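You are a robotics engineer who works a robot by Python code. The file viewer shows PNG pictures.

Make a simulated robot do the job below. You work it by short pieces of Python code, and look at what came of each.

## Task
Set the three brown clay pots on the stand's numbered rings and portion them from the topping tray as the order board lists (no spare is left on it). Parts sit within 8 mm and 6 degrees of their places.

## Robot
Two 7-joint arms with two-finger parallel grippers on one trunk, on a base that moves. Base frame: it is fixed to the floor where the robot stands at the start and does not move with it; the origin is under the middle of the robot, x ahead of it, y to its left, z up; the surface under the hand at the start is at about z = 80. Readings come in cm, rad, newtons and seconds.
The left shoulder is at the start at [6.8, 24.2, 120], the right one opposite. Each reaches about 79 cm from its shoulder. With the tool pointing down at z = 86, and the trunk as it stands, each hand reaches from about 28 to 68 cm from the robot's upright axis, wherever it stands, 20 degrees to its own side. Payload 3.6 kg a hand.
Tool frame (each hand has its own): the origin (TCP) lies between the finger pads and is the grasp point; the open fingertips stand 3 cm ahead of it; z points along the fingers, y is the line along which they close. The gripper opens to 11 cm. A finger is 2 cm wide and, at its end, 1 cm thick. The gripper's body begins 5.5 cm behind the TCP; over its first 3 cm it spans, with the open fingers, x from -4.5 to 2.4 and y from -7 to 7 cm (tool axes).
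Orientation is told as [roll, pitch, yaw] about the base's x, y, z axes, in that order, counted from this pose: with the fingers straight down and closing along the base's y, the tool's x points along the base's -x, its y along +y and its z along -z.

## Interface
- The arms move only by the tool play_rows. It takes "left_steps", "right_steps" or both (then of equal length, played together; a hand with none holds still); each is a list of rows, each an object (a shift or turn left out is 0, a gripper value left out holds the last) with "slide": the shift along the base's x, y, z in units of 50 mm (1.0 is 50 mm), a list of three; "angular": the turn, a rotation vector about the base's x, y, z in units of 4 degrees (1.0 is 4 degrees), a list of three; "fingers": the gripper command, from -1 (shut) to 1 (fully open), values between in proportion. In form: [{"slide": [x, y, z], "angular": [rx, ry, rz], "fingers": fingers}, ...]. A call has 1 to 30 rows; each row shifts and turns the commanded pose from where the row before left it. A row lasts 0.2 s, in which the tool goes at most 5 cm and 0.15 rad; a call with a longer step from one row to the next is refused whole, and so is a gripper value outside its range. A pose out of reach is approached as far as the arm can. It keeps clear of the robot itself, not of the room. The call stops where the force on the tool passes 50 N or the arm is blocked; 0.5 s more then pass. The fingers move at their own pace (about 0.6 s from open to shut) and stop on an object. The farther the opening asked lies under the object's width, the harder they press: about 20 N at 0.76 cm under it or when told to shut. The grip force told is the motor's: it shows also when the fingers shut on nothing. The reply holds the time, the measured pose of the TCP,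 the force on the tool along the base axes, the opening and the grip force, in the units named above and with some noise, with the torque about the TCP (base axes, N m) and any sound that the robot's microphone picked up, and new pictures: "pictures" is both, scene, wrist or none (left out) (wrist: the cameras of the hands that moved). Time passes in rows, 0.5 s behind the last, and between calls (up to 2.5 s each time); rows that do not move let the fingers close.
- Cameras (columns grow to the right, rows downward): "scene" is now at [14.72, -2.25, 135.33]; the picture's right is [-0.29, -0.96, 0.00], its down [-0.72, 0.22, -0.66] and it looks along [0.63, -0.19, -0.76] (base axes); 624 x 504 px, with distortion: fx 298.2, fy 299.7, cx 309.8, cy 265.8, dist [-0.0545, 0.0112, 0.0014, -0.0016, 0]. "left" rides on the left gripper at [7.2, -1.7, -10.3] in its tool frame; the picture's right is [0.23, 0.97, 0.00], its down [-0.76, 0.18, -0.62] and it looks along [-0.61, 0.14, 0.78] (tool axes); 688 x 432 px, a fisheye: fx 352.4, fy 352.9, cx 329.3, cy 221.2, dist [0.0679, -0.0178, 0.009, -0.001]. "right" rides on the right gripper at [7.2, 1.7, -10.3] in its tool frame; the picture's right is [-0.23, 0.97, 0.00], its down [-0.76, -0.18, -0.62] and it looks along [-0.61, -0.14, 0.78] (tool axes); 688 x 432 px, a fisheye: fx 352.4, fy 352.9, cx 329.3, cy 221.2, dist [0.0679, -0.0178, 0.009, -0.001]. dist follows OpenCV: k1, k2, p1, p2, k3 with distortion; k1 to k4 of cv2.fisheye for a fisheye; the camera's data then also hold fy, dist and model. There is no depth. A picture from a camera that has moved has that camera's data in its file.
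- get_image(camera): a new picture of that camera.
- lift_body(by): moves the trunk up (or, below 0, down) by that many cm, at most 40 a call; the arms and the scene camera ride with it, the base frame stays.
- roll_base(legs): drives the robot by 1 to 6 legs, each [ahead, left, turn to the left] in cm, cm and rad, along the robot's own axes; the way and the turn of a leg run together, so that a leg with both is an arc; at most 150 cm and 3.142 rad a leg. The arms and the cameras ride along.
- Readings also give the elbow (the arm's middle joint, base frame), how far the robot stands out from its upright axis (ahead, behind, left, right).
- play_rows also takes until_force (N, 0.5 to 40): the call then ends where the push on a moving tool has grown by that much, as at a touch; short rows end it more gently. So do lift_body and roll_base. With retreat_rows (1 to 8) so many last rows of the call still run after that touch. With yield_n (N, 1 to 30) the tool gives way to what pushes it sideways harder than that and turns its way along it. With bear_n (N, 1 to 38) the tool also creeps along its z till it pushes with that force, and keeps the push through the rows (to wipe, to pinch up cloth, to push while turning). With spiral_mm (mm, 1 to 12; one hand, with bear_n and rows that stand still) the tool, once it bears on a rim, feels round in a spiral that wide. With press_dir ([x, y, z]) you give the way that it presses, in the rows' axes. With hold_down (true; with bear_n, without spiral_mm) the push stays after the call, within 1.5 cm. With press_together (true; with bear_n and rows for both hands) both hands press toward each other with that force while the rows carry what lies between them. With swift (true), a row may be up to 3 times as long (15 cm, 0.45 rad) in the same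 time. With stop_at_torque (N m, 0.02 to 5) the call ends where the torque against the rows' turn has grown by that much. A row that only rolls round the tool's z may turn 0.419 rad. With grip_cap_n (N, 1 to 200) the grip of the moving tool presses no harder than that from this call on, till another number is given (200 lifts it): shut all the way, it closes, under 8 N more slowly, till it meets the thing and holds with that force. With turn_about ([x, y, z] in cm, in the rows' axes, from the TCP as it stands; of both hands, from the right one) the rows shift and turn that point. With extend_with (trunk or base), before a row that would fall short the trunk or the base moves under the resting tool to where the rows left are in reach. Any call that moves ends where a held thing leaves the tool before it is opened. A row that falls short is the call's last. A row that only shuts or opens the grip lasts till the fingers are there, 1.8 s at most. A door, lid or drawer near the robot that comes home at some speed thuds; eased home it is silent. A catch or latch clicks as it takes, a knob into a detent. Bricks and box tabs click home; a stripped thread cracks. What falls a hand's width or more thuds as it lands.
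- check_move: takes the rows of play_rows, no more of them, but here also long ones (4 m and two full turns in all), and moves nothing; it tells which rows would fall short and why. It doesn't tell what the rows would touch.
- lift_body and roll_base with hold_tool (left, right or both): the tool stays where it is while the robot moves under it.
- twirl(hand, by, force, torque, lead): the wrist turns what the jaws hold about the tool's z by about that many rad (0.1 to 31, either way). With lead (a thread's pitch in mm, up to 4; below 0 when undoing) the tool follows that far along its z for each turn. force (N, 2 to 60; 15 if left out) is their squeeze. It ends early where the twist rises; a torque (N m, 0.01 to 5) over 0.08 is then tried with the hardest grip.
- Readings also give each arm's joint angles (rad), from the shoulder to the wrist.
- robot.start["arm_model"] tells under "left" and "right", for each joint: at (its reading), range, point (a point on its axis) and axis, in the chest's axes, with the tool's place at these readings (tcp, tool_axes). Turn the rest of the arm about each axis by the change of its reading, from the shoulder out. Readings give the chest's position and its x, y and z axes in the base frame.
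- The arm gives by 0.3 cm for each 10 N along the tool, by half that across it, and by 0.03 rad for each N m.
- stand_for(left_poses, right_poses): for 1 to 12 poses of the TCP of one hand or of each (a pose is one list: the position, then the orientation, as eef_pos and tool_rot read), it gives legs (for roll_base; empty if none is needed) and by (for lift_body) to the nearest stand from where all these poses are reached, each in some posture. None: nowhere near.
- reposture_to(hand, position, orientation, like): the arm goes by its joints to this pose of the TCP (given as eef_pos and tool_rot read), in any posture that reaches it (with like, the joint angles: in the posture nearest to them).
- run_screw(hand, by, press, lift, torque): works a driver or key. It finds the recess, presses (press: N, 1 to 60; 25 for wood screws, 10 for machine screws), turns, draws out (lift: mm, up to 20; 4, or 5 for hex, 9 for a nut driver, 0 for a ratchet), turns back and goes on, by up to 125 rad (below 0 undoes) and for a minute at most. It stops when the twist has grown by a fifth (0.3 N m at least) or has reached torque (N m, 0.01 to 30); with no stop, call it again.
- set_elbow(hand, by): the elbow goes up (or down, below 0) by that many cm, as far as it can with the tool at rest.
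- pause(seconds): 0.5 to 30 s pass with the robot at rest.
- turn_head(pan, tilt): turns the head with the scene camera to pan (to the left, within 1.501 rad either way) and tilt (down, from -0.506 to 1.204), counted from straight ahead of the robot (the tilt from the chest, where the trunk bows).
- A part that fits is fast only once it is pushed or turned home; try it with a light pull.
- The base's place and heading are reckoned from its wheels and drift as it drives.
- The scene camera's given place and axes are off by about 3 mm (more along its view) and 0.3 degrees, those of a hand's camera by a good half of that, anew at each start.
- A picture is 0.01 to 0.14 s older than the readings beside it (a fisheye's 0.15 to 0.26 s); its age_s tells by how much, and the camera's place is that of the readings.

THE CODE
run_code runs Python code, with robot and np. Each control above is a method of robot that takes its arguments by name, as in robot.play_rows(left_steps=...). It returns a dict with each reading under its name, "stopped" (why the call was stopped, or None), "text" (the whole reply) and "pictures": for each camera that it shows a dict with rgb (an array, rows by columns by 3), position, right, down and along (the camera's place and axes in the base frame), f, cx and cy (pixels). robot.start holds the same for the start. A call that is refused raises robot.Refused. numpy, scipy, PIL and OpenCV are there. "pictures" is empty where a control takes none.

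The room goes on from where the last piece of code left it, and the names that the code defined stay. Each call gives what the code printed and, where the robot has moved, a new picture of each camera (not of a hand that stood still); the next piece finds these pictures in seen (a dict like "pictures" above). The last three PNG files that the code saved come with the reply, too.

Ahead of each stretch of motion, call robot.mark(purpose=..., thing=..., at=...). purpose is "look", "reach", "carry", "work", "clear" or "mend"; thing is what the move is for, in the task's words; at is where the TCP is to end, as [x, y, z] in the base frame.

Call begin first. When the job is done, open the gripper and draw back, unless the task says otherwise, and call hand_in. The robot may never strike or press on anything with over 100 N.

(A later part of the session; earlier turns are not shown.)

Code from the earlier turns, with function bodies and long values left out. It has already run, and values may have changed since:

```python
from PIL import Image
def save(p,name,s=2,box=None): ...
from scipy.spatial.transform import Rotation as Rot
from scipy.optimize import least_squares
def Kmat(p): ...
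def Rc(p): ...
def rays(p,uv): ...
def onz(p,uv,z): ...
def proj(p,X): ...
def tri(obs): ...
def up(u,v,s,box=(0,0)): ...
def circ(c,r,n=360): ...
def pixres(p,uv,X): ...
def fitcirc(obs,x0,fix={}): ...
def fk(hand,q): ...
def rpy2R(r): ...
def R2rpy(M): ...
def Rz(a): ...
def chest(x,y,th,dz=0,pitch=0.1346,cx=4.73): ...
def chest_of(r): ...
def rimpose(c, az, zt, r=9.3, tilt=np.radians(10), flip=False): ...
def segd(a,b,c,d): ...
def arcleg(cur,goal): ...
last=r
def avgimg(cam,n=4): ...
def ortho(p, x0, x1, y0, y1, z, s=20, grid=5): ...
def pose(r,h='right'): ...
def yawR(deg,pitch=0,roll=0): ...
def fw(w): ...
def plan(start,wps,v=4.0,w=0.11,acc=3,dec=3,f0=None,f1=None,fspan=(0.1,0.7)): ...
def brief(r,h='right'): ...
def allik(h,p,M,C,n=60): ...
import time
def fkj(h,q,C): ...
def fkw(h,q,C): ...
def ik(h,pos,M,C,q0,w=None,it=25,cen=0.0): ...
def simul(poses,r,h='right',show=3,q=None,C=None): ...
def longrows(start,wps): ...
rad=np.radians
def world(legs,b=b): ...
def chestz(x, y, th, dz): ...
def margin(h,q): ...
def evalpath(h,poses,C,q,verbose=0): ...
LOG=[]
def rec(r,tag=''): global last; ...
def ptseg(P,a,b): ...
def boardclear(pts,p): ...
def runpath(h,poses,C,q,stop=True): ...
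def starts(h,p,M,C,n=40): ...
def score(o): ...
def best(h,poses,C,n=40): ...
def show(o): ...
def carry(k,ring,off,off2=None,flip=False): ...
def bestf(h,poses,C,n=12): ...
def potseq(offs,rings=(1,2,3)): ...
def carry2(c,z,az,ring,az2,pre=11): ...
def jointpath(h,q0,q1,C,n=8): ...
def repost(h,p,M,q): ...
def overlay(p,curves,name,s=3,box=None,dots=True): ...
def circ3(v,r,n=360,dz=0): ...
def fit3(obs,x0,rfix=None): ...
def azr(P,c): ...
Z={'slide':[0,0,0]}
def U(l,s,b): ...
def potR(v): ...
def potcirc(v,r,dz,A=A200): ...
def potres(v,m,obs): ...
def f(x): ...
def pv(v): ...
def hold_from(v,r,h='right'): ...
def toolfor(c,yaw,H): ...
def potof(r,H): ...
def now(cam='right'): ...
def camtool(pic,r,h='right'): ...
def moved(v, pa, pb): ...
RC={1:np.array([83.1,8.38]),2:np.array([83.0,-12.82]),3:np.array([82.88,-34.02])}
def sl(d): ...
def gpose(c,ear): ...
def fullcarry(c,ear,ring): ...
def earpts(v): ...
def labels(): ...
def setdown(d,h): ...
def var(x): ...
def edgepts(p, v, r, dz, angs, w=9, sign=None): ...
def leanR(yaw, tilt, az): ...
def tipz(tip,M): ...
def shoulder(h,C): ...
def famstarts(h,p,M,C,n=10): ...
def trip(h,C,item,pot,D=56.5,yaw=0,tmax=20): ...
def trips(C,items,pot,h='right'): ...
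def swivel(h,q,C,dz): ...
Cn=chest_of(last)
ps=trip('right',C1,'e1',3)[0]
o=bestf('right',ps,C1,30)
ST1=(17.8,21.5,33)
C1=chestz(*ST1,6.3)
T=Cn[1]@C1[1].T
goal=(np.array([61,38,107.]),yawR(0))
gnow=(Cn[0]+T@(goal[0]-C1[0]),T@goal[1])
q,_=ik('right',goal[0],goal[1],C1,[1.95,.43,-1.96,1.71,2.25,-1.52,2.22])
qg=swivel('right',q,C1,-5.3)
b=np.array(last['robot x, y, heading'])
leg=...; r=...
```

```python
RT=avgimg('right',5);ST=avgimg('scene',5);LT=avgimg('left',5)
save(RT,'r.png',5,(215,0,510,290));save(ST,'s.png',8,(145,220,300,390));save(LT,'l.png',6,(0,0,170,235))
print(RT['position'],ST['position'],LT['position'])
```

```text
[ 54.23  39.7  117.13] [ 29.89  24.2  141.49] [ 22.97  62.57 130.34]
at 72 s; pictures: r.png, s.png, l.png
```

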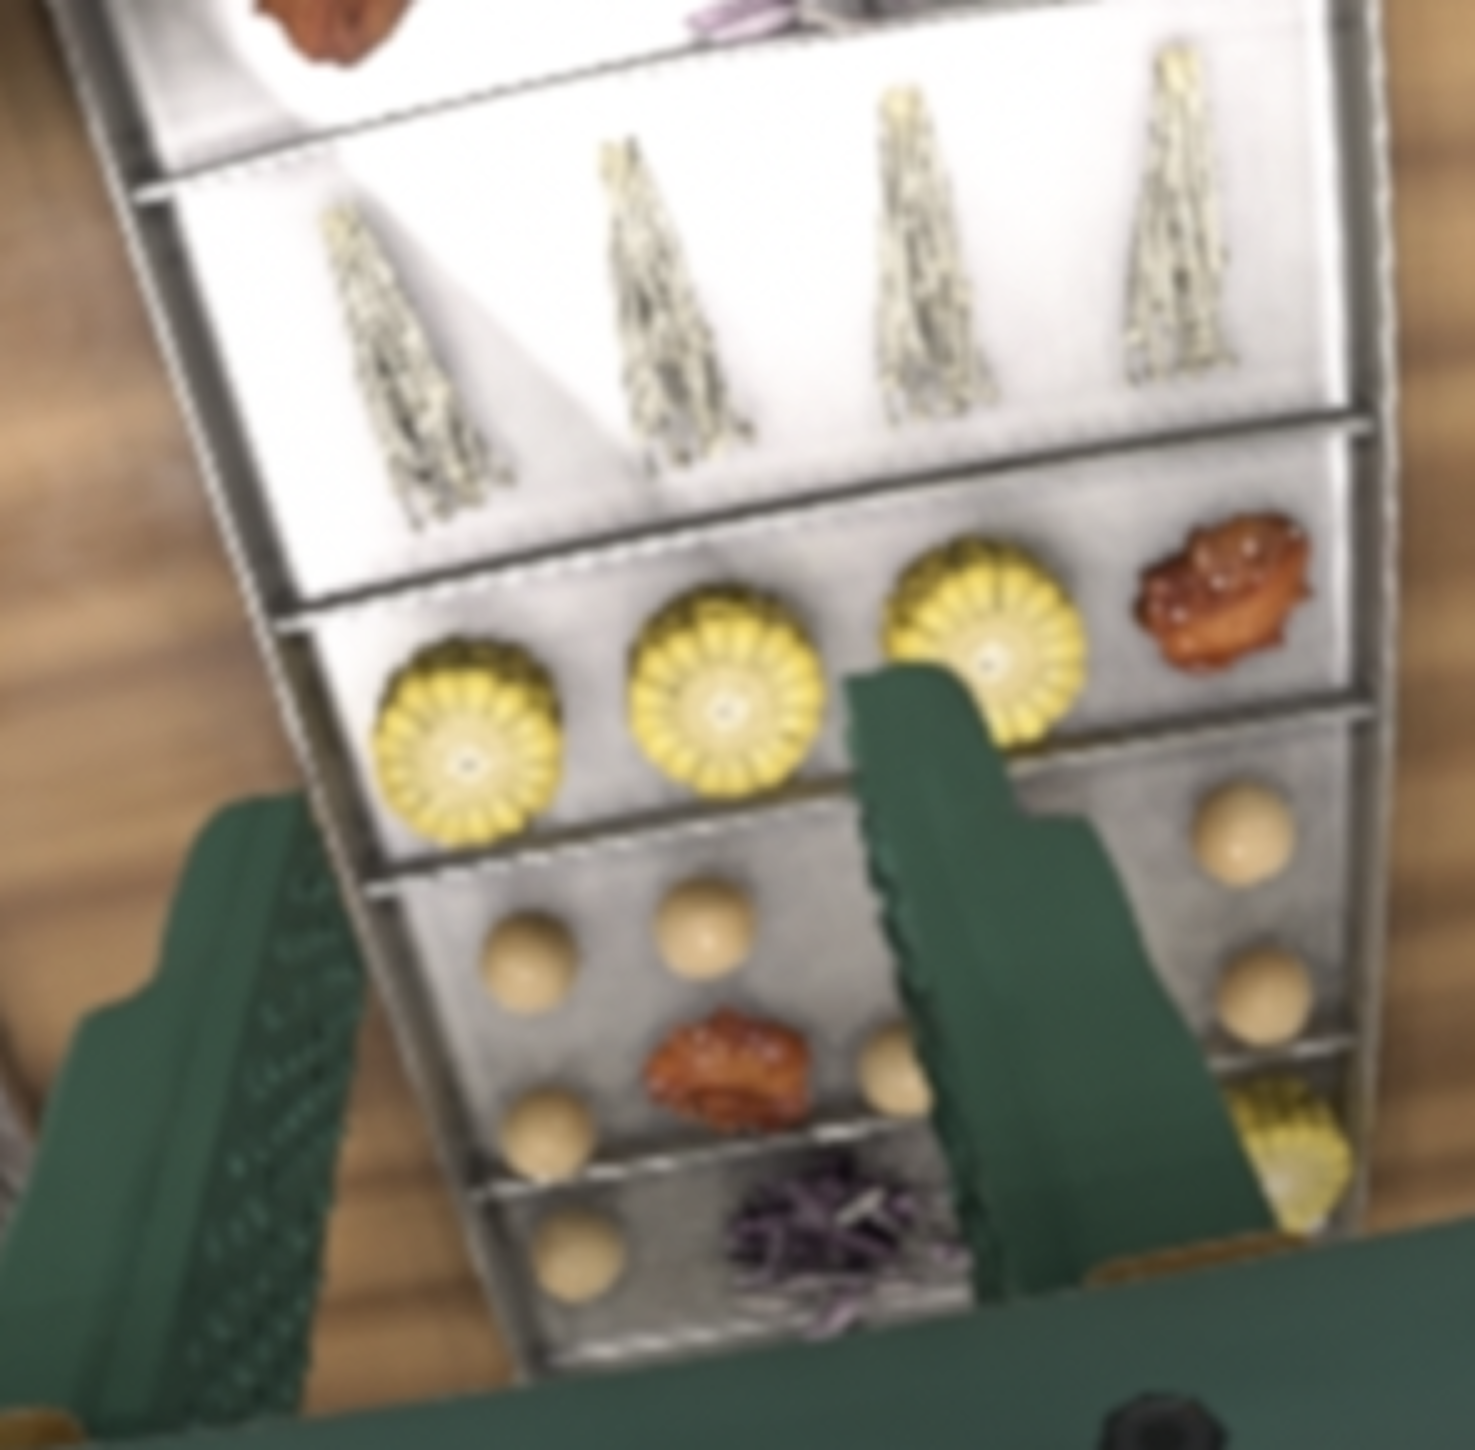

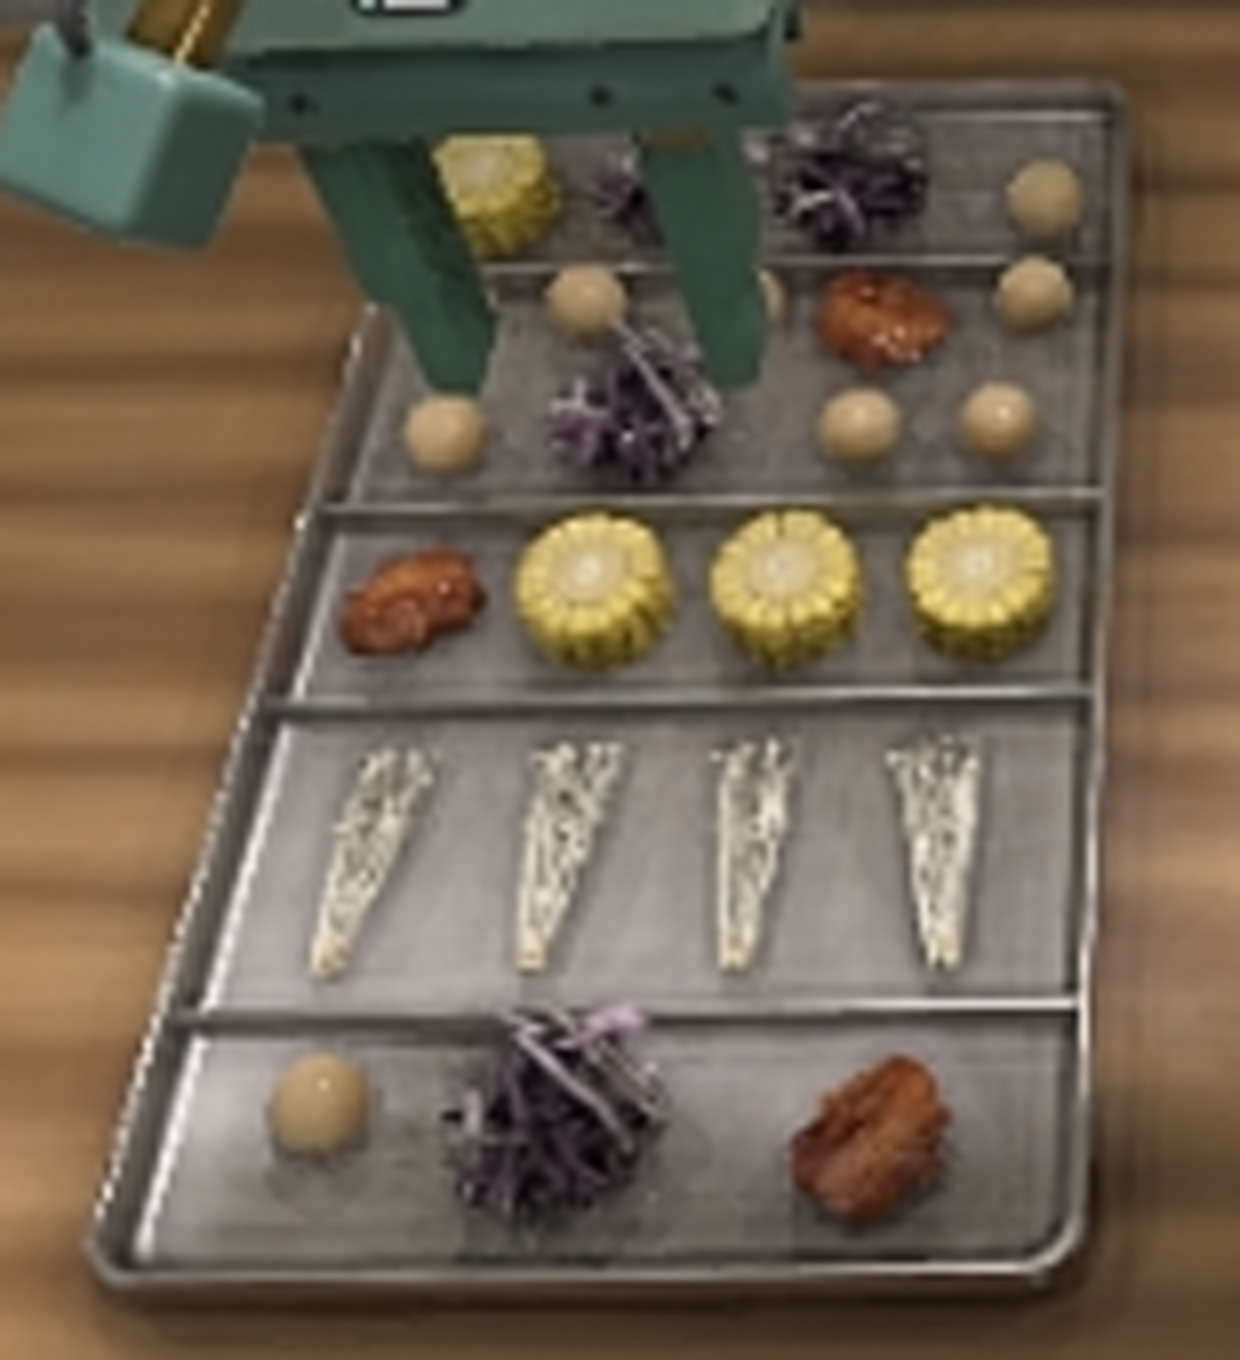

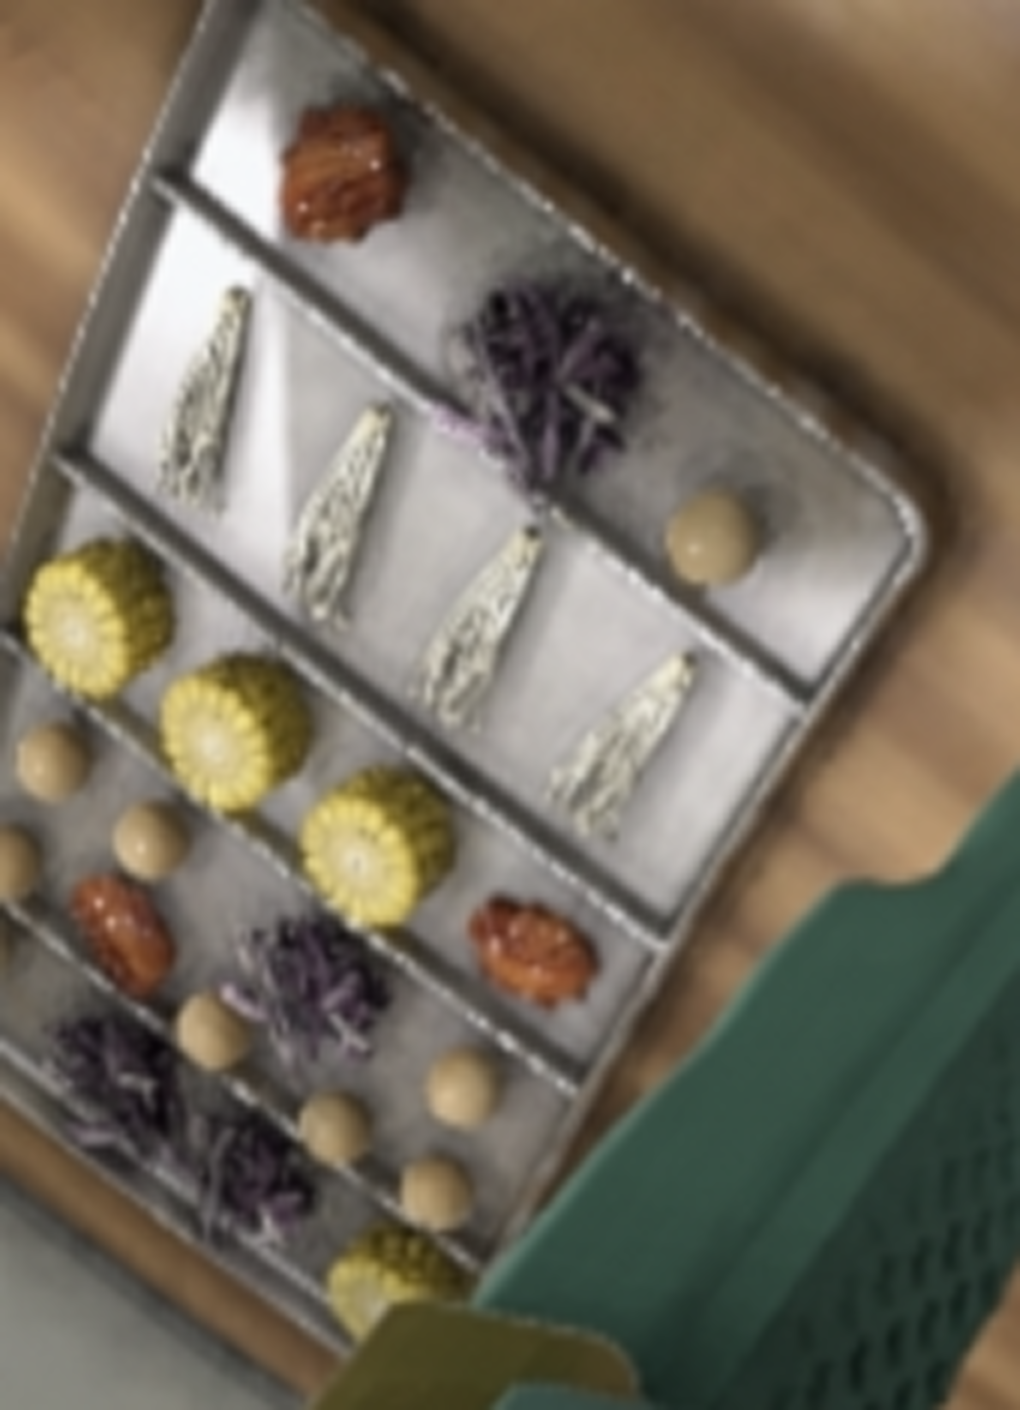

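```python
oRT=dict(f1=(528,962),f2=(704,928),f3=(1243,833),f4=(546,1133),f7=(1265,997),f8=(578,1254),f5=(907,1068),n1=(466,762),n2=(725,709),n3=(989,661),
 ABr=(135,197),BCr=(276,630),BCl=(1372,427),CDr=(366,893),CDl=(1372,712),DEr=(470,1198),DEl=(1352,1045),e1=(335,208),e2=(617,143),e3=(897,91),e4=(1180,48),kC=(1225,592),kD=(730,1072),c3=(835,1240))
oST=dict(f1=(998,420),f2=(858,425),f3=(445,433),f4=(1034,293),f6=(586,299),f8=(1044,197),fA=(319,1102),n1=(980,563),n2=(781,567),n3=(587,570),
 ABr=(1080,1003),ABl=(168,1018),BCr=(1092,692),BCl=(262,707),CDr=(1102,493),CDl=(315,508),DEr=(1110,262),e1=(938,958),e2=(733,960),e3=(530,961),e4=(325,968),kC=(412,602),kD=(884,318),kA=(872,1138),cA=(555,1125),cD=(635,410),c3=(850,180))
oLT=dict(f1=(53,762),f2=(150,840),f3=(464,1089),f5=(212,1032),f6=(335,1128),f7=(436,1192),fA=(712,538),n1=(76,628),n2=(211,742),n3=(357,858),ABr=(155,180),BCr=(52,458),ABl=(800,715),BCl=(660,943),CDl=(575,1093),
 kA=(342,172),kC=(533,950),kD=(125,935),cA=(550,375),cD=(310,985),c3=(120,1075),e1=(236,295),e2=(378,410),e3=(528,535),e4=(684,660))
V=[(RT,{k:up(*v,5,(215,0)) for k,v in oRT.items()}),(ST,{k:up(*v,8,(145,220)) for k,v in oST.items()}),(LT,{k:up(*v,6) for k,v in oLT.items()})]
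names=[n for n in sorted(set(oRT)|set(oST)|set(oLT)) if sum(n in o for _,o in V)>1]
def adj(p,x):
    p=dict(p);Rm=Rc(p)@Rot.from_rotvec(x[:3]).as_matrix();p['position']=p['position']+Rc(p)@x[3:6];p['right'],p['down'],p['along']=Rm.T;return p
X0=np.array([tri([(p,o[n]) for p,o in V if n in o])[0] for n in names])
def f(x):
    X=x[18:].reshape(-1,3);out=[]
    for i,(p,o) in enumerate(V):
        pa=adj(p,x[6*i:6*i+6]);idx=[j for j,n in enumerate(names) if n in o]
        w=np.array([2.5 if names[j][0] in 'fn' else 1.2 if names[j][0] in 'ABCDe' else .6 for j in idx])[:,None]
        out+=list((w*(proj(pa,X[idx])-np.array([o[names[j]] for j in idx]))).ravel())
        sr,st_=[(.13,.12),(.3,.3),(.17,.17)][i];out+=list(x[6*i:6*i+3]/rad(sr))+list(x[6*i+3:6*i+6]/st_)
    return np.array(out)
s=least_squares(f,np.r_[np.zeros(18),X0.ravel()]);XT=dict(zip(names,s.x[18:].reshape(-1,3)));CAL=s.x[:18].reshape(3,6)
print(np.std(s.fun));print(np.degrees(CAL[:,:3]),CAL[:,3:])
for n,x0 in zip(names,X0): print(n,XT[n],'raw',x0)
```

```text
0.34200951946812347
[[-0.04  0.01 -0.06]
 [-0.23  0.15  0.23]
 [-0.03  0.01 -0.01]] [[-0.03  0.   -0.01]
 [ 0.02  0.06  0.27]
 [ 0.05  0.06 -0.03]]
ABl [57.76 54.28 81.56] raw [57.56 54.29 81.92]
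ABr [57.82 29.87 80.9 ] raw [57.81 29.95 81.06]
BCl [67.78 54.2  81.05] raw [67.54 54.19 81.4 ]
BCr [67.66 29.76 80.93] raw [67.53 29.89 81.2 ]
CDl [74.75 54.12 81.24] raw [74.45 54.13 81.66]
CDr [74.84 29.66 80.73] raw [74.48 29.86 81.55]
DEr [84.67 29.61 80.92] raw [84.08 29.83 81.73]
c3 [88.51 39.02 80.9 ] raw [88.24 39.04 81.24]
cA [54.75 43.48 80.99] raw [54.65 43.53 81.25]
cD [78.04 44.66 81.32] raw [77.82 44.77 81.74]
e1 [59.17 33.69 80.83] raw [59.13 33.81 81.07]
e2 [59.23 39.34 80.81] raw [59.16 39.4  81.09]
e3 [59.32 44.93 80.78] raw [59.27 44.98 81.05]
e4 [59.3  50.63 80.86] raw [59.23 50.64 81.09]
f1 [77.57 33.06 80.99] raw [77.4  33.19 81.35]
f2 [77.45 37.48 81.13] raw [77.23 37.59 81.52]
f3 [77.52 50.8  81.24] raw [77.33 50.82 81.57]
f4 [83.04 32.16 80.87] raw [82.44 32.33 81.87]
f5 [82.85 41.85 81.15] raw [82.72 41.85 81.25]
f6 [83.27 47.21 80.98] raw [82.97 47.3  81.43]
f7 [82.66 51.41 81.12] raw [82.52 51.37 81.2 ]
f8 [87.49 32.   80.9 ] raw [86.83 32.18 81.86]
fA [55.34 49.7  81.31] raw [55.2  49.74 81.64]
kA [54.25 35.17 80.59] raw [54.22 35.24 80.81]
kC [71.38 50.72 80.7 ] raw [71.22 50.73 81.02]
kD [82.54 37.27 80.41] raw [82.35 37.36 80.77]
n1 [71.33 33.18 82.04] raw [71.19 33.28 82.37]
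n2 [71.2  39.05 82.33] raw [71.02 39.14 82.69]
n3 [71.29 44.89 82.27] raw [71.1  44.94 82.64]
at 72 s; pictures: none, as the robot has not moved
```

```python
print(onz(RT,[(121,194),(140,190)],81))
tgt=(np.array([54.6,43.5,91.5]),yawR(0))
rows,ps=plan(pose(last),[tgt],v=3.5,acc=2,dec=3,f0=fw(4.5),f1=fw(6.6));q=simul(ps+[(np.array([54.6,43.5,83.3]),yawR(0))],last)
robot.mark(purpose='reach',thing='red cabbage',at=[54.6,43.5,83.4])
r=rec(robot.play_rows(right_steps=rows+[Z]),'hov_cA');brief(r)
RH=avgimg('right',5);save(RH,'r.png',4,(170,0,560,280))
```

```text
[[71.14  6.65 81.  ]
 [71.34  9.94 81.  ]]
0 [ 61.46  38.02 106.84] e 0.0 [ 1.75  0.49 -1.71  1.76  2.19 -1.76  2.38] elb [ 66.11   9.58 128.7 ] clr 21.0 dq 0
3 [58.34 40.51 99.87] e 0.0 [ 1.61  0.38 -1.75  1.72  2.   -1.66  2.42] elb [ 65.35  12.97 124.39] clr 19.0 dq 0.08
6 [55.02 43.17 92.43] e 0.0 [ 1.45  0.24 -1.79  1.59  1.82 -1.56  2.43] elb [ 63.27  16.6  119.43] clr 15.4 dq 0.07
8 [54.6 43.5 83.3] e 0.0 [ 1.26  0.17 -1.82  1.38  1.63 -1.42  2.31] elb [ 60.66  17.52 113.57] clr 11.3 dq 0.19
t 73.4 stop None pos [54.6  43.44 91.67] rpy [ 0.    0.23 -0.06] F [0.3, 0.6, -0.5] T [-0.01, -0.02, 0.01] w 6.56 g 0.0 
   q [1.447, 0.218, -1.81, 1.569, 1.81, -1.534, 2.429] elb [62.83, 16.93, 119.01] chest [20.6, 23.47, 126.46]
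   > right joints allow a turn about the tool's z of: [0.524, -5.411]
at 73 s; pictures: scene, right, r.png
```

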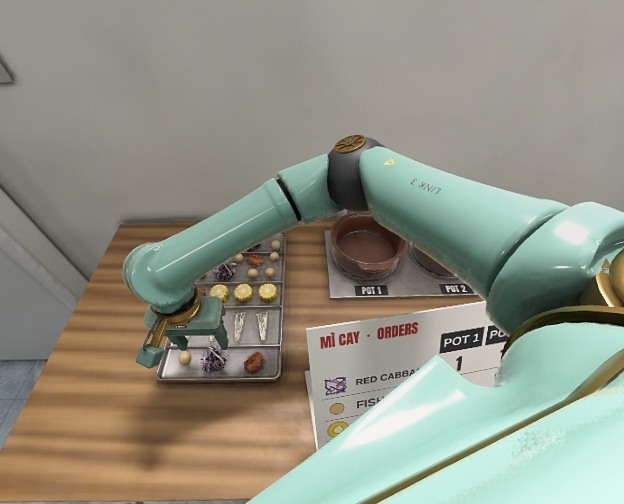

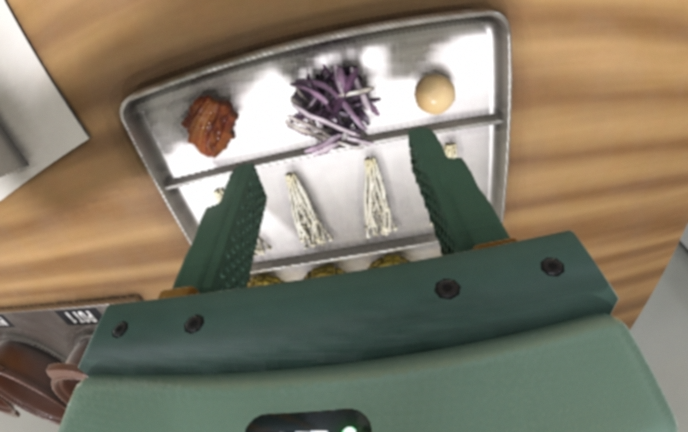

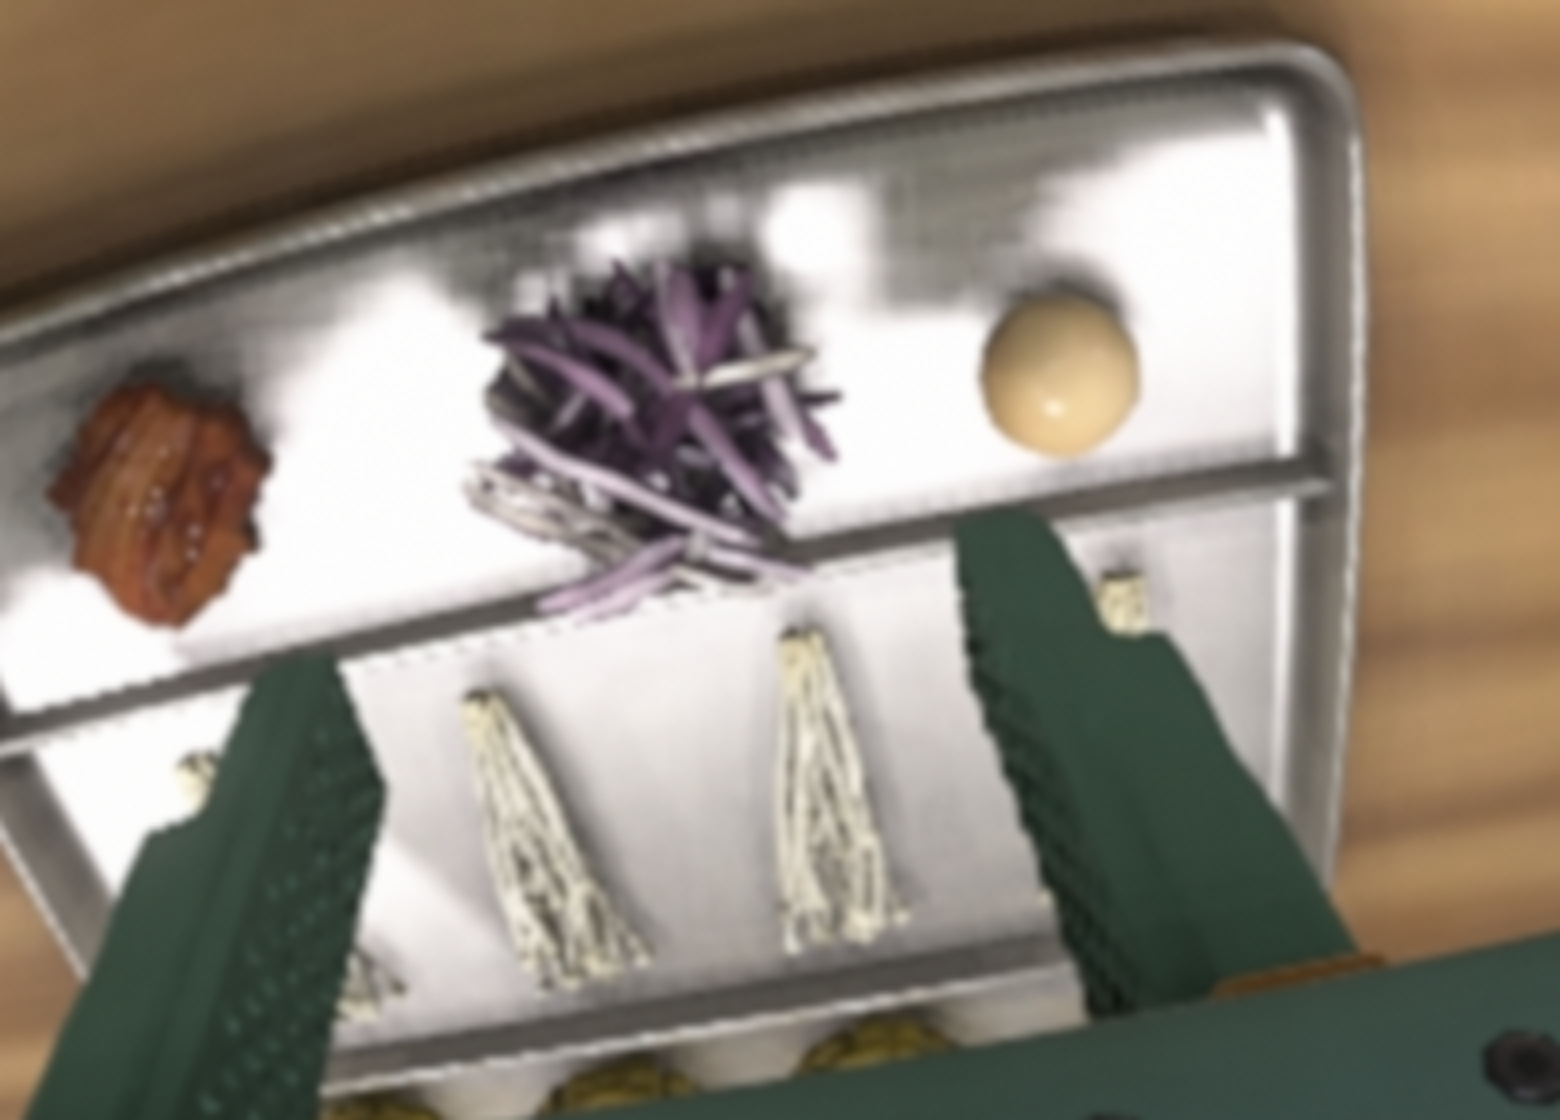

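```python
bH=(170,0)
oRH={k:up(*v,4,bH) for k,v in dict(fA=(1060,375),e2=(483,706),e3=(802,643),e4=(1122,588),ABl=(1333,487),kA=(160,500)).items()};oRH['ABr']=(165.5,187.5)
V=V[:3]+[(RH,oRH)]
def f(x):
    X=x[24:].reshape(-1,3);out=[]
    for i,(p,o) in enumerate(V):
        pa=adj(p,x[6*i:6*i+6]+(x[:6] if i==3 else 0));idx=[j for j,n in enumerate(names) if n in o]
        w=np.array([2.5 if names[j][0] in 'fn' else 1.2 if names[j][0] in 'ABCDe' else .6 for j in idx])[:,None]
        out+=list((w*(proj(pa,X[idx])-np.array([o[names[j]] for j in idx]))).ravel())
        sr,st_=[(.13,.12),(.3,.3),(.17,.17),(.05,.06)][i];out+=list(x[6*i:6*i+3]/rad(sr))+list(x[6*i+3:6*i+6]/st_)
    return np.array(out)
s=least_squares(f,np.r_[np.zeros(24),X0.ravel()]);XT=dict(zip(names,s.x[24:].reshape(-1,3)));CAL=s.x[:24].reshape(4,6)
print(np.std(s.fun));print(np.degrees(CAL[:,:3]),CAL[:,3:])
print({n:np.round(XT[n],2).tolist() for n in names})
for n in ('e2','e3','e4','ABr'): print(n,tri([(RT,V[0][1][n]),(RH,oRH[n])]))
d=rays(RH,U([(981,375),(1140,375)],4,bH));print('ball diameter',np.linalg.norm(XT['fA']-RH['position'])*np.arccos(d[0]@d[1]))
def onx(p,uv,x):
    d=rays(p,uv);o=p['position'];return o+d*((x-o[0])/d[:,0])[:,None]
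xd=(XT['ABl'][0]+XT['ABr'][0])/2
print('AB base',onx(RH,U([(400,622),(900,523),(1270,462)],4,bH),xd-.1)[:,2],'top',onx(RH,U([(400,655),(900,556),(1270,495)],4,bH),xd-.1)[:,2])
xd=(XT['BCl'][0]+XT['BCr'][0])/2
print('BC base',onx(RH,U([(400,1042),(700,980),(1000,935)],4,bH),xd-.1)[:,2],'top',onx(RH,U([(400,1073),(700,1015),(1000,968)],4,bH),xd-.1)[:,2])
Image.fromarray(np.hstack([ortho(RH,49,70,27,57,81.2,24,2),ortho(adj(ST,CAL[1]),49,70,27,57,81.2,24,2)])).save('o.png')
```

```text
0.3930208647604615
[[ 0.02 -0.01 -0.05]
 [-0.24  0.21  0.22]
 [-0.04  0.07 -0.03]
 [-0.02 -0.    0.  ]] [[-0.02  0.06  0.06]
 [ 0.07  0.08  0.07]
 [ 0.18  0.02 -0.07]
 [-0.01  0.07  0.02]]
{'ABl': [57.91, 54.3, 81.1], 'ABr': [57.87, 29.78, 80.62], 'BCl': [67.92, 54.28, 80.75], 'BCr': [67.81, 29.68, 80.6], 'CDl': [74.94, 54.21, 80.92], 'CDr': [75.03, 29.57, 80.41], 'DEr': [84.94, 29.52, 80.59], 'c3': [88.85, 39.0, 80.53], 'cA': [54.77, 43.49, 80.72], 'cD': [78.25, 44.68, 80.99], 'e1': [59.25, 33.63, 80.53], 'e2': [59.33, 39.35, 80.53], 'e3': [59.42, 45.01, 80.45], 'e4': [59.39, 50.66, 80.62], 'f1': [77.8, 32.99, 80.64], 'f2': [77.68, 37.45, 80.78], 'f3': [77.74, 50.87, 80.92], 'f4': [83.29, 32.08, 80.55], 'f5': [83.14, 41.85, 80.8], 'f6': [83.52, 47.24, 80.64], 'f7': [82.93, 51.48, 80.79], 'f8': [87.77, 31.92, 80.57], 'fA': [55.26, 49.75, 81.13], 'kA': [54.25, 35.15, 80.32], 'kC': [71.55, 50.78, 80.38], 'kD': [82.81, 37.23, 80.05], 'n1': [71.51, 33.11, 81.71], 'n2': [71.38, 39.03, 82.01], 'n3': [71.46, 44.91, 81.96]}
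e2 (array([59.28, 39.4 , 80.39]), [array([-0., -0.]), array([0.1, 0. ])])
e3 (array([59.4 , 45.08, 80.22]), [array([0.4, 0.1]), array([-0.5, -0.1])])
e4 (array([59.35, 50.77, 80.5 ]), [array([-0.3,  0. ]), array([0.5, 0. ])])
ABr (array([57.8 , 29.77, 80.47]), [array([-0.3, -0.2]), array([0.4, 0.2])])
ball diameter 2.4391341204553583
AB base [79.38 79.64 79.75] top [80.69 80.88 81.01]
BC base [79.39 79.02 79.29] top [80.39 80.12 80.29]
at 73 s; pictures: o.png
```

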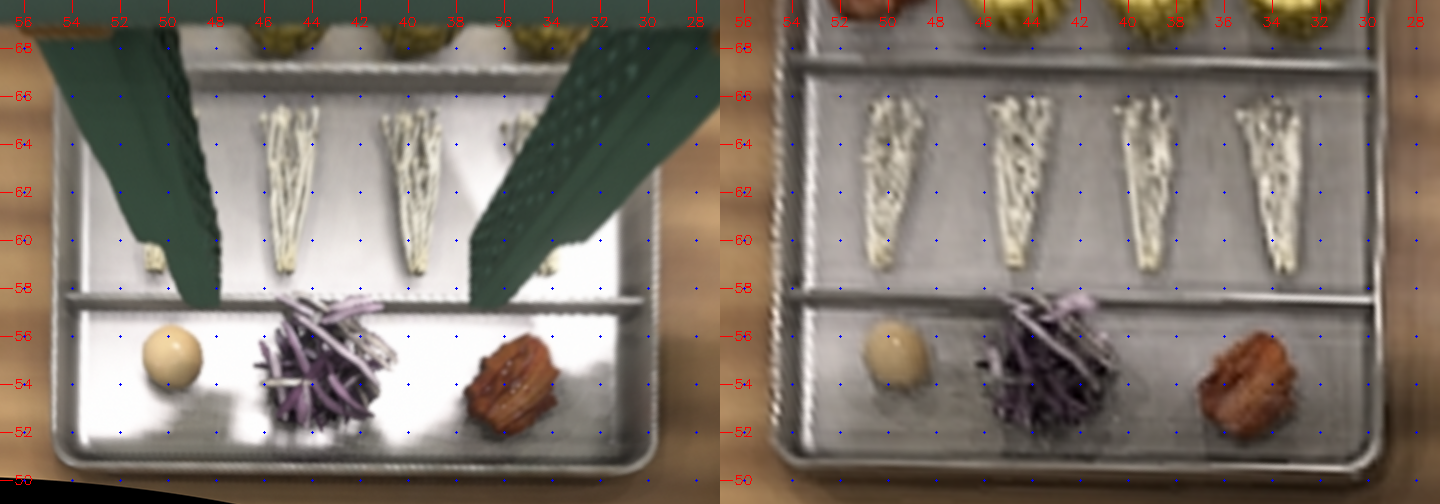

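```python
g=(np.array([54.55,43.5,83.3]),yawR(0))
rows,ps=plan(pose(last),[g],v=2.4,acc=2,dec=3)
r=rec(robot.play_rows(right_steps=rows),'down_cA');brief(r)
if not r['stopped'] and abs(r['right_contact_force'][2])<3:
    r=rec(robot.play_rows(right_steps=[{'fingers':-1}],grip_cap_n=8),'close_cA');brief(r)
RG=avgimg('right',3);save(RG,'r.png',3,(170,0,560,280))
```

```text
t 74.8 stop None pos [54.56 43.53 83.43] rpy [ 0.   -0.29 -0.11] F [0.5, -0.8, 5.6] T [-0.06, 0.03, 0.01] w 6.54 g 0.1 
   q [1.276, 0.162, -1.845, 1.386, 1.635, -1.41, 2.318] elb [60.64, 17.68, 113.99] chest [20.4, 23.31, 126.46]
   > right joints allow a turn about the tool's z of: [0.698, -5.236]
at 75 s; pictures: scene, right, r.png
```

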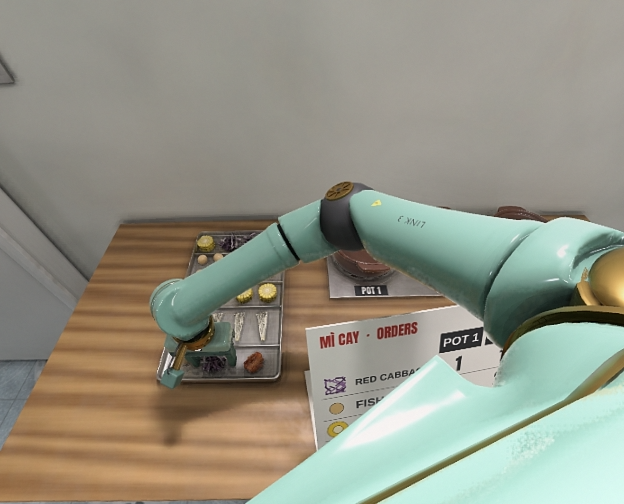

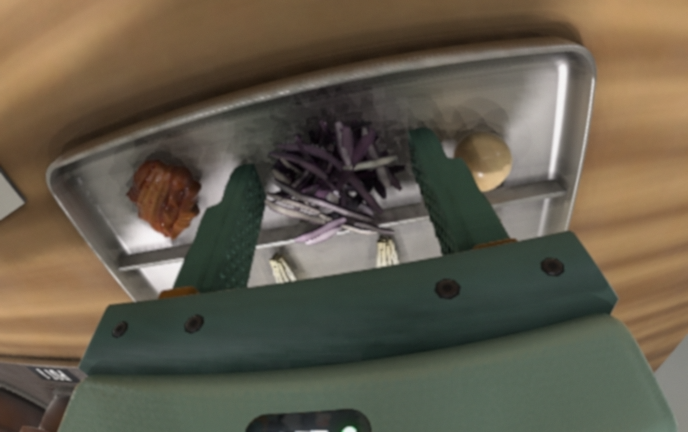

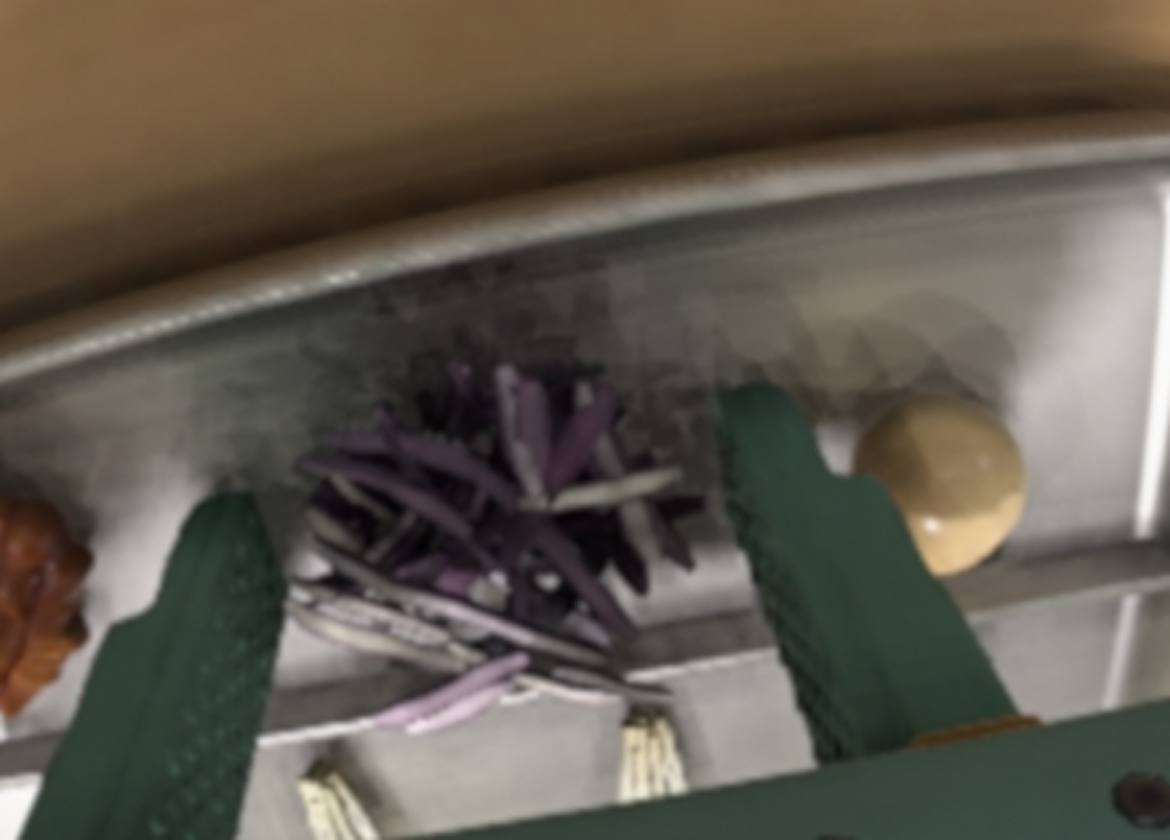

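```python
oRG=dict(fA=up(940,487,3,bH),e2=up(318,778,3,bH),e3=up(648,727,3,bH),ABl=(565,195),ABr=(119,267))
for n in oRG:
    obs=[(p,o[n]) for p,o in [(RG,oRG),(RH,oRH),(RT,V[0][1])] if n in o];print(n,tri(obs), tri(obs[:2])[0])
print(RG['position'],RH['position'],camtool(RG,last),camtool(RH,dict(LOG)['hov_cA']),camtool(RT,dict(LOG)['stand3']))
d=rays(RG,U([(855,487),(1026,487)],3,bH));X=tri([(RG,oRG['fA']),(RH,oRH['fA'])])[0];print('diam',np.linalg.norm(X-RG['position'])*np.arccos(d[0]@d[1]))
print('AB base',onx(RG,U([(300,697),(700,618),(1100,548)],3,bH),57.6)[:,2],'top',onx(RG,U([(300,730),(700,655),(1100,588)],3,bH),57.6)[:,2])
# fingertip corners in the tool frame as the camera sees them
p,M=pose(last);w=last['right_width']
print(proj(RG,np.array([[1,w/2,3],[1,-w/2,3],[1,w/2,2.8],[1,-w/2,2.8]])@M.T+p),up(720,392,3,bH),up(252,492,3,bH))
```

```text
fA (array([54.89, 49.66, 81.74]), [array([ 0.6, -0.4]), array([-0.4,  0.3])]) [54.89 49.66 81.74]
e2 (array([59.27, 39.4 , 80.45]), [array([ 0.1, -0.2]), array([-0. ,  0.3]), array([-0. , -0.1])]) [59.19 39.44 80.55]
e3 (array([59.35, 45.1 , 80.44]), [array([-1.7, -0.8]), array([0. , 0.8]), array([ 0.9, -0.2])]) [59.09 45.15 80.79]
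ABl (array([57.66, 54.15, 81.43]), [array([ 1.2, -0.9]), array([-0.8,  0.7])]) [57.66 54.15 81.43]
ABr (array([57.79, 29.83, 80.6 ]), [array([-0.3, -0.7]), array([0.3, 0.9]), array([-0.1, -0.2])]) [57.66 30.01 80.79]
[47.21 45.14 93.53] [ 47.38  45.09 101.83] (array([  7.3 ,   1.6 , -10.14]), array([-27.34, -34.56,  98.77])) (array([  7.26,   1.64, -10.13]), array([-27.32, -34.63,  98.8 ])) (array([  7.25,   1.67, -10.28]), array([-27.48, -34.59,  98.79]))
diam 2.2949258371818346
AB base [80.24 80.11 80.2 ] top [81.09 81.02 81.2 ]
[[405.21 130.35]
 [252.51 162.34]
 [406.11 132.38]
 [251.66 164.64]] (409.66666666666663, 130.33333333333334) (253.66666666666669, 163.66666666666666)
at 75 s; pictures: none, as the robot has not moved
```

```python
FLOOR=80.4
r=rec(robot.play_rows(right_steps=[dict(sl([0,0,.45]),fingers=fw(5.6)),{'fingers':-1}],grip_cap_n=8),'close_cA');brief(r)
RG2=avgimg('right',3);save(RG2,'r.png',3,(170,0,560,280))
```

```text
t 76.2 stop None pos [54.58 43.67 83.6 ] rpy [-0.11 -0.17 -0.11] F [0.2, 0.9, 0.8] T [0.01, 0.01, 0.02] w 4.55 g 6.9 
   q [1.281, 0.162, -1.841, 1.386, 1.644, -1.415, 2.318] elb [60.64, 17.51, 113.97] chest [20.57, 23.35, 126.41]
   > right joints allow a turn about the tool's z of: [0.698, -5.236]
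at 76 s; pictures: scene, right, r.png
```

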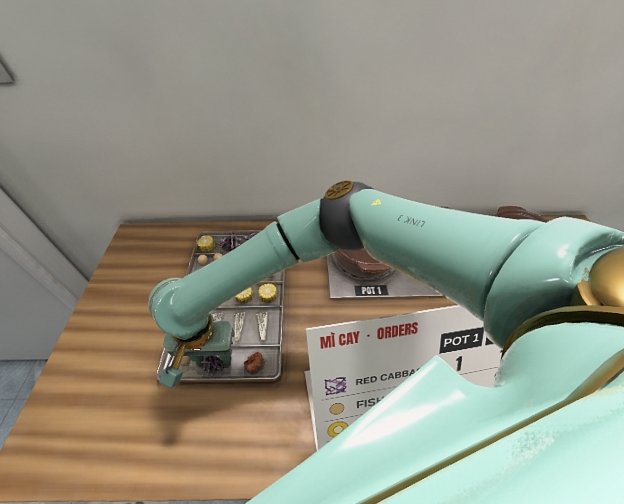

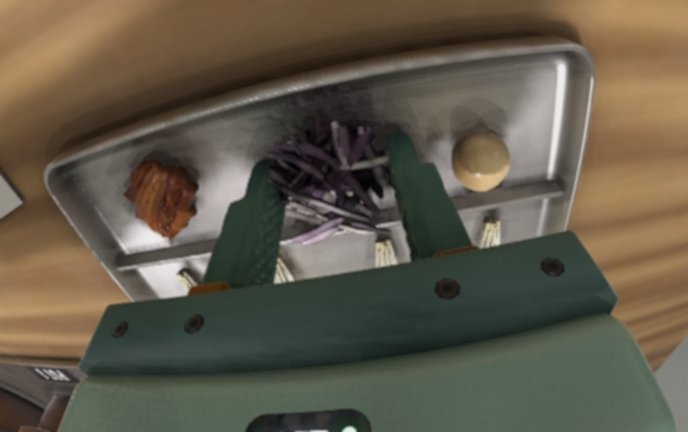

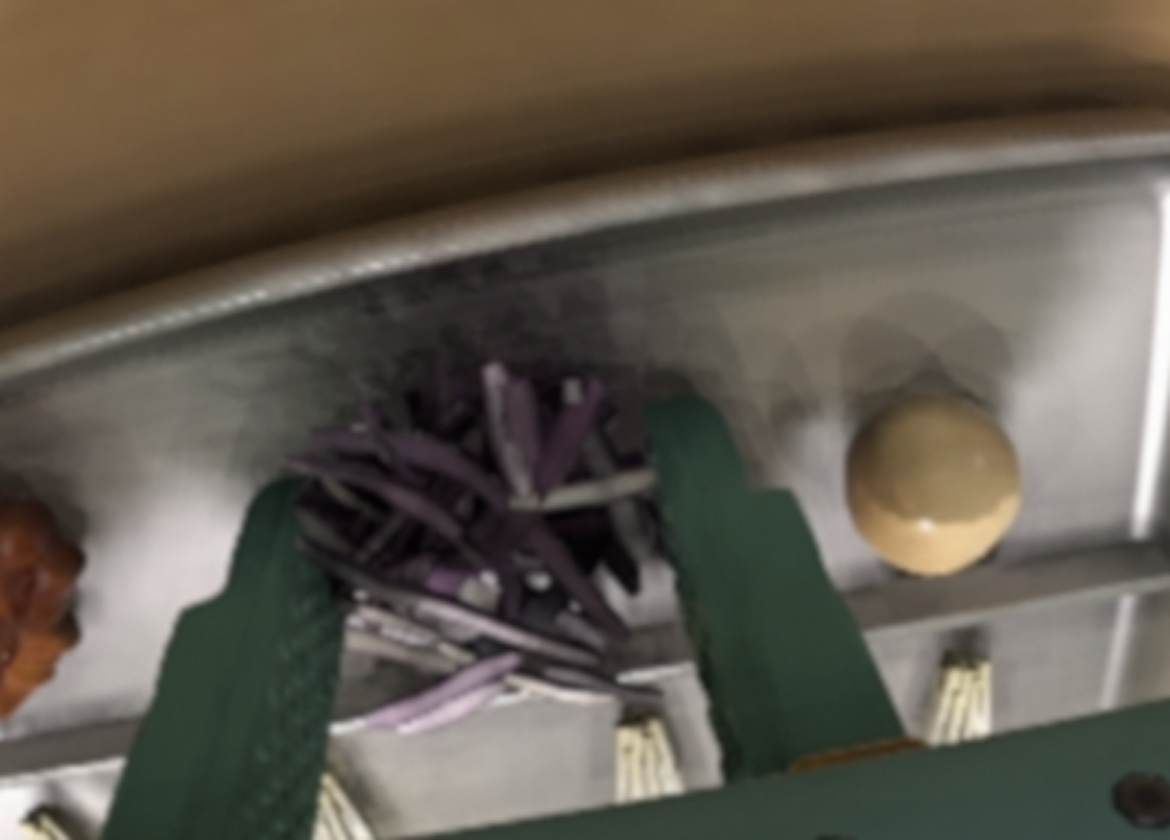

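```python
PF=81.8;RIM=88.7
KIND=dict(c=dict(w=4.6,l=0,r=2.4,h=3.0,op=5.6),f=dict(w=2.4,l=0,r=1.25,h=2.4,op=3.3),e=dict(w=1.6,l=2.3,r=1.2,h=1.5,op=2.6),n=dict(w=4.3,l=0,r=2.2,h=2.5,op=5.2),k=dict(w=3.0,l=.5,r=1.6,h=1.6,op=4.0))
def handpts(op):
    P=[]
    for d,t in [(0,1.0),(2.2,1.15),(2.3,1.7),(4,1.95),(5.5,2.15),(7,2.4),(8.4,2.6)]:
        for sx in (-1,1):
            for sy in (-1,1): P+=[[sx*(1+d*.03),sy*(op/2+t),3-d]]+([[sx,sy*op/2,3-d]] if d<3 else [])
    n=len(P)
    for x in (-4.5,-1,2.4):
        for y in (-7,-5,0,5,7): P.append([x,y,-5.5])
    P+=[[8.8,-.6,-9],[8.8,4,-9],[5.7,-.6,-9.5],[5.7,4,-9.5]]
    return np.array(P,float),n
def placepose(pot,xy,yaw,lift,Sh,D=56.8):
    # least lean toward the pot that keeps the wrist in reach
    tip=np.array([*(RC[pot]+xy),PF+lift]);d=tip[:2]-Sh[:2];az=np.degrees(np.arctan2(d[1],d[0]))
    for t in (0,4,8,12,16,20,24):
        M=leanR(yaw,t,az)
        if np.linalg.norm(tip-22*M[:,2]-Sh)<D: break
    return tipz(tip+[0,0,1.0*np.sin(rad(t))],M),M,t
def handclear(pot,p,M,op):
    P,n=handpts(op);W=P@M.T+p;best=9
    for k in RC:
        rr=np.hypot(*(W[:,:2]-RC[k]).T);z=W[:,2];rin=7.3+.16*(np.minimum(z,RIM)-82)
        dr=np.maximum(rin-rr,rr-11.0*(1 if k==pot else .9));dz=z-RIM
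        c=np.where((dr>0)&(dz>0),np.hypot(dr,dz),np.maximum(dr,dz));best=min(best,c.min())
    return best,W[:n]
def itemdisks(kind,xy,yaw):
    K=KIND[kind];u=np.array([np.cos(rad(yaw)),np.sin(rad(yaw))])
    return [(np.array(xy)+u*s_,K['r']) for s_ in ([0] if K['l']==0 else [-K['l'],0,K['l']])]
def spotclear(pot,kind,xy,yaw,obst,Sh,lift=.6):
    p,M,t=placepose(pot,np.array(xy),yaw,lift,Sh);c,W=handclear(pot,p,M,KIND[kind]['op']);W=W[W[:,2]<PF+3.2][:,:2]-RC[pot]
    for q_,r_ in itemdisks(kind,xy,yaw):
        c=min(c,7.3-np.hypot(*q_)-r_+.3)
        for o,ro in obst: c=min(c,np.hypot(*(q_-o))-r_-ro+.3)
    for o,ro in obst: c=min(c,np.hypot(*(W-o).T).min()-ro+.1)
    return c,t
def layout(pot,kinds,Sh,yaw0,obst0=[],n=2500,seed=0,yr=40):
    g=np.random.default_rng(seed);m=len(kinds)
    def cost(X):
        ob=list(obst0);cs=[];pen=0
        for k,x in zip(kinds,X):
            c,t=spotclear(pot,k,x[:2],x[2],ob,Sh);cs.append(c);ob+=itemdisks(k,x[:2],x[2]);pen+=.004*t+.0001*(x[2]-yaw0)**2*.5
        cs=np.array(cs);return np.sum(np.exp(-2*cs))+pen,cs
    X=np.c_[g.uniform(-3,3,(m,2)),np.full(m,float(yaw0))];f0,cs=cost(X)
    for i in range(n):
        Y=X.copy();j=g.integers(m);sc=g.choice([.2,.6,3]);Y[j,:2]+=g.normal(0,sc,2);Y[j,2]=np.clip(Y[j,2]+g.normal(0,10*sc),yaw0-yr,yaw0+yr)
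        f1,c1=cost(Y)
        if f1<f0+.3*(1-i/n)**3*g.exponential(): X,f0,cs=Y,f1,c1
    return f0,X,cs
C1=chest_of(last);Sh=shoulder('right',C1);t0=time.time()
res=[layout(3,'cfffee',Sh,-25,seed=i,n=1500) for i in range(4)];res.sort(key=lambda a:a[0])
for f0,X,cs in res[:2]: print(round(f0,2));print(np.c_[X,cs,[placepose(3,x[:2],x[2],.6,Sh)[2] for x in X]])
LAY3=res[0][1];print(time.time()-t0)
```

```text
3.07
[[  0.02  -3.18 -10.05   0.6   24.  ]
 [ -4.57   1.16 -17.29   0.19  12.  ]
 [  3.93  -2.21  11.2    0.67  24.  ]
 [ -2.44  -0.35 -42.47   0.4   20.  ]
 [  3.82   2.04 -49.32   0.67  24.  ]
 [ -1.46   3.54 -47.59   0.36  16.  ]]
3.96
[[ -3.95  -1.92   3.03  -0.17  20.  ]
 [  4.21  -1.6   10.58   0.87  24.  ]
 [  2.61   1.42 -41.75   1.1   24.  ]
 [  0.52   3.6  -59.06   0.32  20.  ]
 [ -2.67   2.94 -34.09   0.15  16.  ]
 [  1.35  -4.41   1.87   0.64  24.  ]]
36.099881410598755
at 76 s; pictures: none, as the robot has not moved
```

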